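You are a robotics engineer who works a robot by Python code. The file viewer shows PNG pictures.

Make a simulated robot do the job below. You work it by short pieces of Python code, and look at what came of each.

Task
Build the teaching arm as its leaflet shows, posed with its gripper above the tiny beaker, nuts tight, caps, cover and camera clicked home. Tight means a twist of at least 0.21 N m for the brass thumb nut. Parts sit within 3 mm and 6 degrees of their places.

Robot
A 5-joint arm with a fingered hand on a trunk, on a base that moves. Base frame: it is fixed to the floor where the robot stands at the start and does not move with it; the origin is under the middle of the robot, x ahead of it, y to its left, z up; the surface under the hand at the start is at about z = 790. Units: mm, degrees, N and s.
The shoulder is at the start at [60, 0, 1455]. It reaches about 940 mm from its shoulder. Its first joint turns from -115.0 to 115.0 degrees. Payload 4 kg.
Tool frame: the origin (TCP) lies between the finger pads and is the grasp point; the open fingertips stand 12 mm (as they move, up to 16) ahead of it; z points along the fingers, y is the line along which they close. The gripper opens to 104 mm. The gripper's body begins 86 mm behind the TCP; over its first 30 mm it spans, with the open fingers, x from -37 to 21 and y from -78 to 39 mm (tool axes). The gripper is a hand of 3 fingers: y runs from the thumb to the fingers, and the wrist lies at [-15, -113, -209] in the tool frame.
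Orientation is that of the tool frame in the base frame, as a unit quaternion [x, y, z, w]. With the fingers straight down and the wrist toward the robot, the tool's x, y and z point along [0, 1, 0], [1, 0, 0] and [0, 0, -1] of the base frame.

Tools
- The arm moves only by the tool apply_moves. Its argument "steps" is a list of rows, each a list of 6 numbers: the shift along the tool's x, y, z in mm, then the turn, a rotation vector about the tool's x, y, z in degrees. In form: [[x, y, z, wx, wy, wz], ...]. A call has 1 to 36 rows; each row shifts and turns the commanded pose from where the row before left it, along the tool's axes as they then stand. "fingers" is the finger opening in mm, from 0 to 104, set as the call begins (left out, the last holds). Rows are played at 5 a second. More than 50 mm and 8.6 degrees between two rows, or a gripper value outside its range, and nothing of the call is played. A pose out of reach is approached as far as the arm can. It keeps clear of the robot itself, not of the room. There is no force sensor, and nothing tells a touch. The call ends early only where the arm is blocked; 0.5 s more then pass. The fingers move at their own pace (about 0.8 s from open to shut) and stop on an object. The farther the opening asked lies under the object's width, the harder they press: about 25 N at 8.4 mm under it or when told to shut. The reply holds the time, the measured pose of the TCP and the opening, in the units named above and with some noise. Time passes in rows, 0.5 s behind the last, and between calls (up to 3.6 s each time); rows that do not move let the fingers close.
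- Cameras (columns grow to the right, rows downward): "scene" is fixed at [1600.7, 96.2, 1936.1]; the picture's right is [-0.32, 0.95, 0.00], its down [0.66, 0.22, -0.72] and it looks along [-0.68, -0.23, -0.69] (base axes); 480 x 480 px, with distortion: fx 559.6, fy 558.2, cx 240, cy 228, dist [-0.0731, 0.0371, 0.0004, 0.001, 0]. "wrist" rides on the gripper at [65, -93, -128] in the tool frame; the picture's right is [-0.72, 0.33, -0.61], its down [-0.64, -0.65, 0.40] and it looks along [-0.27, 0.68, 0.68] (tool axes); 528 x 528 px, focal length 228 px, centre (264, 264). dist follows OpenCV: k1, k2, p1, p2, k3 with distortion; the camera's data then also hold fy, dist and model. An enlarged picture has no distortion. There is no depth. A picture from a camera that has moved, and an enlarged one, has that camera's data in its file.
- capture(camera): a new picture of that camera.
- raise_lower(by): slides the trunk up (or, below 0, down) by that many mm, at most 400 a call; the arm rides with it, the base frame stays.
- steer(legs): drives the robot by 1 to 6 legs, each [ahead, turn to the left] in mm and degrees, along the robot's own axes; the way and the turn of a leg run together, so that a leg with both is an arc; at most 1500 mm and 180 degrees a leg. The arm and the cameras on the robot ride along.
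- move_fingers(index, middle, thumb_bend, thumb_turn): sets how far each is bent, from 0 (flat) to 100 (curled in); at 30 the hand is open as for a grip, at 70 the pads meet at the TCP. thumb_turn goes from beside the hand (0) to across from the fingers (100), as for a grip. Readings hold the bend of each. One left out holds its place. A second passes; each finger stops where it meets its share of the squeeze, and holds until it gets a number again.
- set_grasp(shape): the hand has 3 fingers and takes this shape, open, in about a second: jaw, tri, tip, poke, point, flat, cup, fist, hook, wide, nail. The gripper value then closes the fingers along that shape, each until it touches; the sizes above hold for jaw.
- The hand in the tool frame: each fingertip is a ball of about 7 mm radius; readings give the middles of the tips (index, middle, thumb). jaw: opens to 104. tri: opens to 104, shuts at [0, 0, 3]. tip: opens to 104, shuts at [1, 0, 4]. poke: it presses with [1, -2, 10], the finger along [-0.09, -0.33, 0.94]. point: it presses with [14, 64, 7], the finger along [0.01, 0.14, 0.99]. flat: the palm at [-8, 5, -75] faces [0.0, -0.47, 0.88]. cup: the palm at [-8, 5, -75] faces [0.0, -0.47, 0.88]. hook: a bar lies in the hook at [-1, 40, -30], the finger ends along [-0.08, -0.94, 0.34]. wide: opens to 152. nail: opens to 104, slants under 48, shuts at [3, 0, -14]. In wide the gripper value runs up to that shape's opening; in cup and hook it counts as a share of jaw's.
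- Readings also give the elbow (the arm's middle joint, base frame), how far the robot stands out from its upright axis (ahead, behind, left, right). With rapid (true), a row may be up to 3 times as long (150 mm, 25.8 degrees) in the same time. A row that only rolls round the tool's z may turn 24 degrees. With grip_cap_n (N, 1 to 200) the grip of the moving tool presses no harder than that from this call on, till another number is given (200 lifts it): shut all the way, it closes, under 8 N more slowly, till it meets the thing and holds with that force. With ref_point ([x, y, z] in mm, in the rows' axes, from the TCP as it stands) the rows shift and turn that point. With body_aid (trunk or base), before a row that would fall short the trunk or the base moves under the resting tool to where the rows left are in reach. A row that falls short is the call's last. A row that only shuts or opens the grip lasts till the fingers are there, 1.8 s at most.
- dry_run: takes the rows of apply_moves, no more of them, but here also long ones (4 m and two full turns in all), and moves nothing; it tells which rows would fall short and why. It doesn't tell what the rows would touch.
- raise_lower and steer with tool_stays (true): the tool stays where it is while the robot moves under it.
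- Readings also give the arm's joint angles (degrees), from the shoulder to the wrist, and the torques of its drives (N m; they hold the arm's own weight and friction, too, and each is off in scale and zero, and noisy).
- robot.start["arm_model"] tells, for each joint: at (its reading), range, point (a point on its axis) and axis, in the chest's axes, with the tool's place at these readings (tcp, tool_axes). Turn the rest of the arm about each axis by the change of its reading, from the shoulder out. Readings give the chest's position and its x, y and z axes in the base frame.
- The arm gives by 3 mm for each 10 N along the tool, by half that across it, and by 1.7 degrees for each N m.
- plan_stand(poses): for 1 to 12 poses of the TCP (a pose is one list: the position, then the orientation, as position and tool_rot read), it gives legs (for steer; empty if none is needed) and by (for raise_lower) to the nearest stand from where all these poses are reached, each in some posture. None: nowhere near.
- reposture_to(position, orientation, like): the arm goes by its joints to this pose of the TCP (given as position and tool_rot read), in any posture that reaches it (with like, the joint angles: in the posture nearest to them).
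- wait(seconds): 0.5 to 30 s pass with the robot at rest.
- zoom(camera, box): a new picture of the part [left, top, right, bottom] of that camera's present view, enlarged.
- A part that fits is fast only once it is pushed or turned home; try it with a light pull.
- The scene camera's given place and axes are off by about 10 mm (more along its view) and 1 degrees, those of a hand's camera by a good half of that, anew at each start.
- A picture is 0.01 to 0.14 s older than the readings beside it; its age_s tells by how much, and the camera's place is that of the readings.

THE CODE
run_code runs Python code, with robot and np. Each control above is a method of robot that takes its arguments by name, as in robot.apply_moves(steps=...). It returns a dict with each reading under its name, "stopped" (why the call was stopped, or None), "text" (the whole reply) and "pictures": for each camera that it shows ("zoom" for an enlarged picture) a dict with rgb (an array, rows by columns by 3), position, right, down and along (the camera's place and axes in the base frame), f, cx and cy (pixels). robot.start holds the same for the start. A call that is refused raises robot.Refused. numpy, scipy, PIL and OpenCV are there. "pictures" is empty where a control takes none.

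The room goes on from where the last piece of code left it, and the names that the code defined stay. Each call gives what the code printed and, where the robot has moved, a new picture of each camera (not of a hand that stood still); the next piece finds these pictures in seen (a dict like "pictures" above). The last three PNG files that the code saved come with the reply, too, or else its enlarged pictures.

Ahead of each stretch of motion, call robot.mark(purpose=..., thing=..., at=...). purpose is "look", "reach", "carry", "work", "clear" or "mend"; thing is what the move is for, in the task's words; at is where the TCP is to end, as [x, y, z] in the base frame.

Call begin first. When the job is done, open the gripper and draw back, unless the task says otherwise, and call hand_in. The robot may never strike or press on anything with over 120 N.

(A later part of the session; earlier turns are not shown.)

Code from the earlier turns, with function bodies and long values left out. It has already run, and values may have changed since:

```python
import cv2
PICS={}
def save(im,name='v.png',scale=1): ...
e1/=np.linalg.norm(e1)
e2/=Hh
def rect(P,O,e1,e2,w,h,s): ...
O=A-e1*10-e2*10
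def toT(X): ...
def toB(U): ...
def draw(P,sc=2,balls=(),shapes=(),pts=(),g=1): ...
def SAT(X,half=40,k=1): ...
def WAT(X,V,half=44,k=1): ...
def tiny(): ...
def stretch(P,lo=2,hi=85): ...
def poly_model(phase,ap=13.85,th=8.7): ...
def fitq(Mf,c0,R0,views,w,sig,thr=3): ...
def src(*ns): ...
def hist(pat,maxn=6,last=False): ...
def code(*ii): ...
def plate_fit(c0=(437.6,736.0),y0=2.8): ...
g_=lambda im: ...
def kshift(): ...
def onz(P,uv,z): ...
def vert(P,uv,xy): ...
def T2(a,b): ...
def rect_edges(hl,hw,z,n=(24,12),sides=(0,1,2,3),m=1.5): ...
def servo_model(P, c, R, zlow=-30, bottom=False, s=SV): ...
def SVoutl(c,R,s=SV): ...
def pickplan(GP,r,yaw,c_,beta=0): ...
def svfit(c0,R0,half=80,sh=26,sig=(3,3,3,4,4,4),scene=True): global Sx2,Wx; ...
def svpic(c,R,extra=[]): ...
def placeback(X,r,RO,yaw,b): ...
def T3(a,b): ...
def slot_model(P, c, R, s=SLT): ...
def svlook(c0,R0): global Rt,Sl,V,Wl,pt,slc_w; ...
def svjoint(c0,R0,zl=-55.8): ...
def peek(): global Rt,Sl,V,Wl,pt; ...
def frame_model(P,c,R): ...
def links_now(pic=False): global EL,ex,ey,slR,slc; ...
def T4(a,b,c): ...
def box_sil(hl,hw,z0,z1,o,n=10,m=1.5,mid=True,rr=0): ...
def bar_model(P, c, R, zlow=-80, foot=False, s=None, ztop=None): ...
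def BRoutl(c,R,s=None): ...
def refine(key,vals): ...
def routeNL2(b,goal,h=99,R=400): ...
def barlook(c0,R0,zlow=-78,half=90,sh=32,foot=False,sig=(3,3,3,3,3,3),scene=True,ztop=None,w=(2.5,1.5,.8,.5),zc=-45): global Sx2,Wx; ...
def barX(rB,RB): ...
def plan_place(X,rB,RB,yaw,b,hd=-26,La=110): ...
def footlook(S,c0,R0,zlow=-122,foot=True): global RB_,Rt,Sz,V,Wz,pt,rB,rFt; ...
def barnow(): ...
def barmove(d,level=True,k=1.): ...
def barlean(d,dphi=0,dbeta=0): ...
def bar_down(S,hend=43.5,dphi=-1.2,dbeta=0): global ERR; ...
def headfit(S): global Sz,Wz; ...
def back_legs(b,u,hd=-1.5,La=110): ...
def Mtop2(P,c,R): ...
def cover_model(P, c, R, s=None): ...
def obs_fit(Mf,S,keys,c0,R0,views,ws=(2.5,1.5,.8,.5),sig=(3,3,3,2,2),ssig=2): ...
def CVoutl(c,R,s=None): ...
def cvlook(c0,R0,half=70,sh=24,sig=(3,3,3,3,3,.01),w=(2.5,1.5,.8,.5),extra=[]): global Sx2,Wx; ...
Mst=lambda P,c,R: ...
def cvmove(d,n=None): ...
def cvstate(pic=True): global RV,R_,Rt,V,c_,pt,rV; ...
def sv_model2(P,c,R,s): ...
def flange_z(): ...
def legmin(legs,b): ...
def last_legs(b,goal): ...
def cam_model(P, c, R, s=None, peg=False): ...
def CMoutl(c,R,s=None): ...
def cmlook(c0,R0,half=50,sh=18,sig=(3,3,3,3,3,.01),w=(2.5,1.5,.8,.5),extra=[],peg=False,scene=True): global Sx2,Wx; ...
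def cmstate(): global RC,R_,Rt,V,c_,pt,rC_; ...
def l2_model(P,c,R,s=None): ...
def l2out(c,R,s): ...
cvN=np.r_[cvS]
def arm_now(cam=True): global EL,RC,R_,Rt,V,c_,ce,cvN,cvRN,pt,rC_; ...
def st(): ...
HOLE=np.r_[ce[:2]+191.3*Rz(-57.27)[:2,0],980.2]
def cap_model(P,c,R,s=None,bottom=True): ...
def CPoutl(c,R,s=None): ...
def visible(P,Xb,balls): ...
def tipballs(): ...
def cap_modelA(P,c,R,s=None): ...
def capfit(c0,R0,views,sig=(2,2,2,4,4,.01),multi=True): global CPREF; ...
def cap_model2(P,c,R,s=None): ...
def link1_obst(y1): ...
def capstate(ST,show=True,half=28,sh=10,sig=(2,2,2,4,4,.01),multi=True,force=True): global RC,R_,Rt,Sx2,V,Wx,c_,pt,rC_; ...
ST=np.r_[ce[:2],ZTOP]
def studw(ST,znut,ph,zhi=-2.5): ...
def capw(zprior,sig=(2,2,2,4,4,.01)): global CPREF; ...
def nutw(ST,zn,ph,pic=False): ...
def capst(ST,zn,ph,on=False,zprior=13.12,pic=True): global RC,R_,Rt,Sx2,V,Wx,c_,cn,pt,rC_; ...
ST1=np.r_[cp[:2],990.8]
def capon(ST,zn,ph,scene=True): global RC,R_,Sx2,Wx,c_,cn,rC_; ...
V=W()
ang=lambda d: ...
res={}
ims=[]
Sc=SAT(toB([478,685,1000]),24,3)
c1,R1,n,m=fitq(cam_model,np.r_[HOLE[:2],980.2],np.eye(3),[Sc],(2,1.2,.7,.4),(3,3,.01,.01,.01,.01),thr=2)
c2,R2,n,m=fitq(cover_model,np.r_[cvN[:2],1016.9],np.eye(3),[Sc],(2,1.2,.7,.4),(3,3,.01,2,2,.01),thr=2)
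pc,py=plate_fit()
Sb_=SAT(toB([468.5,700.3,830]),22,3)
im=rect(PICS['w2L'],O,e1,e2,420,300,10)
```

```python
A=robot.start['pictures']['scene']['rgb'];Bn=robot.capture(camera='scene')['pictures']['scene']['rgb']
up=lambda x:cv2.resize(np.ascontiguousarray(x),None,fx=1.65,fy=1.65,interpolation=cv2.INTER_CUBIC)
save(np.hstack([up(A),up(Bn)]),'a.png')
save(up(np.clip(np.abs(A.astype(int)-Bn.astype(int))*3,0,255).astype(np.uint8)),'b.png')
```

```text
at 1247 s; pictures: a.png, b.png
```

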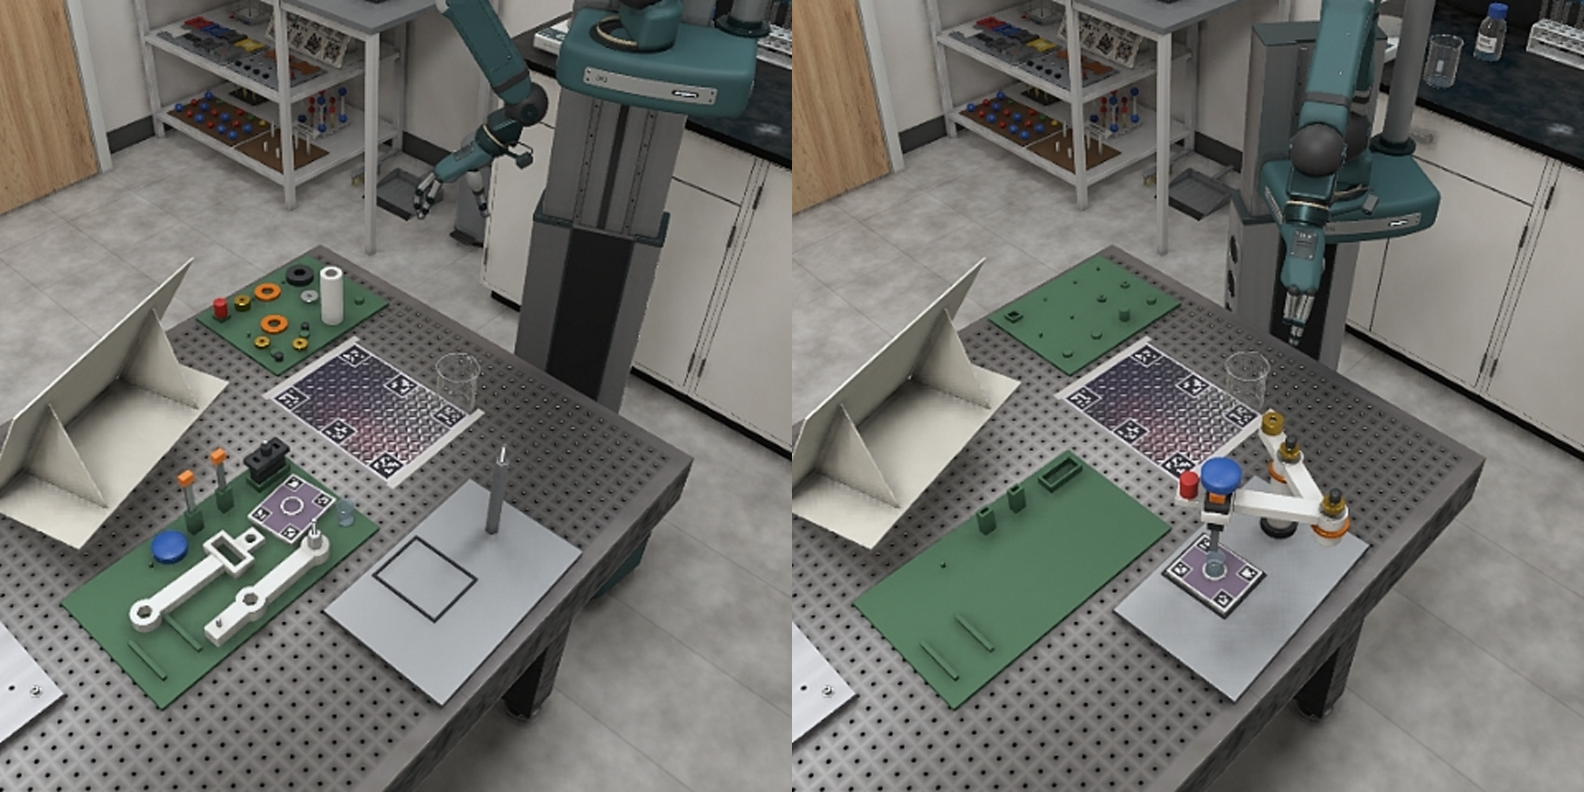

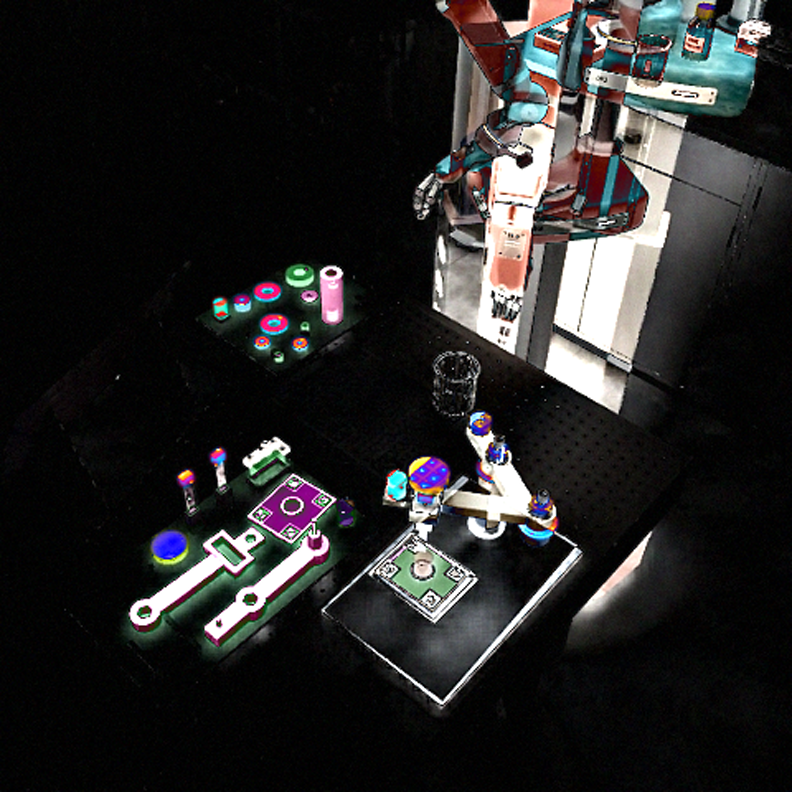

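Request:
hand_in()

```text
Handed in.
```

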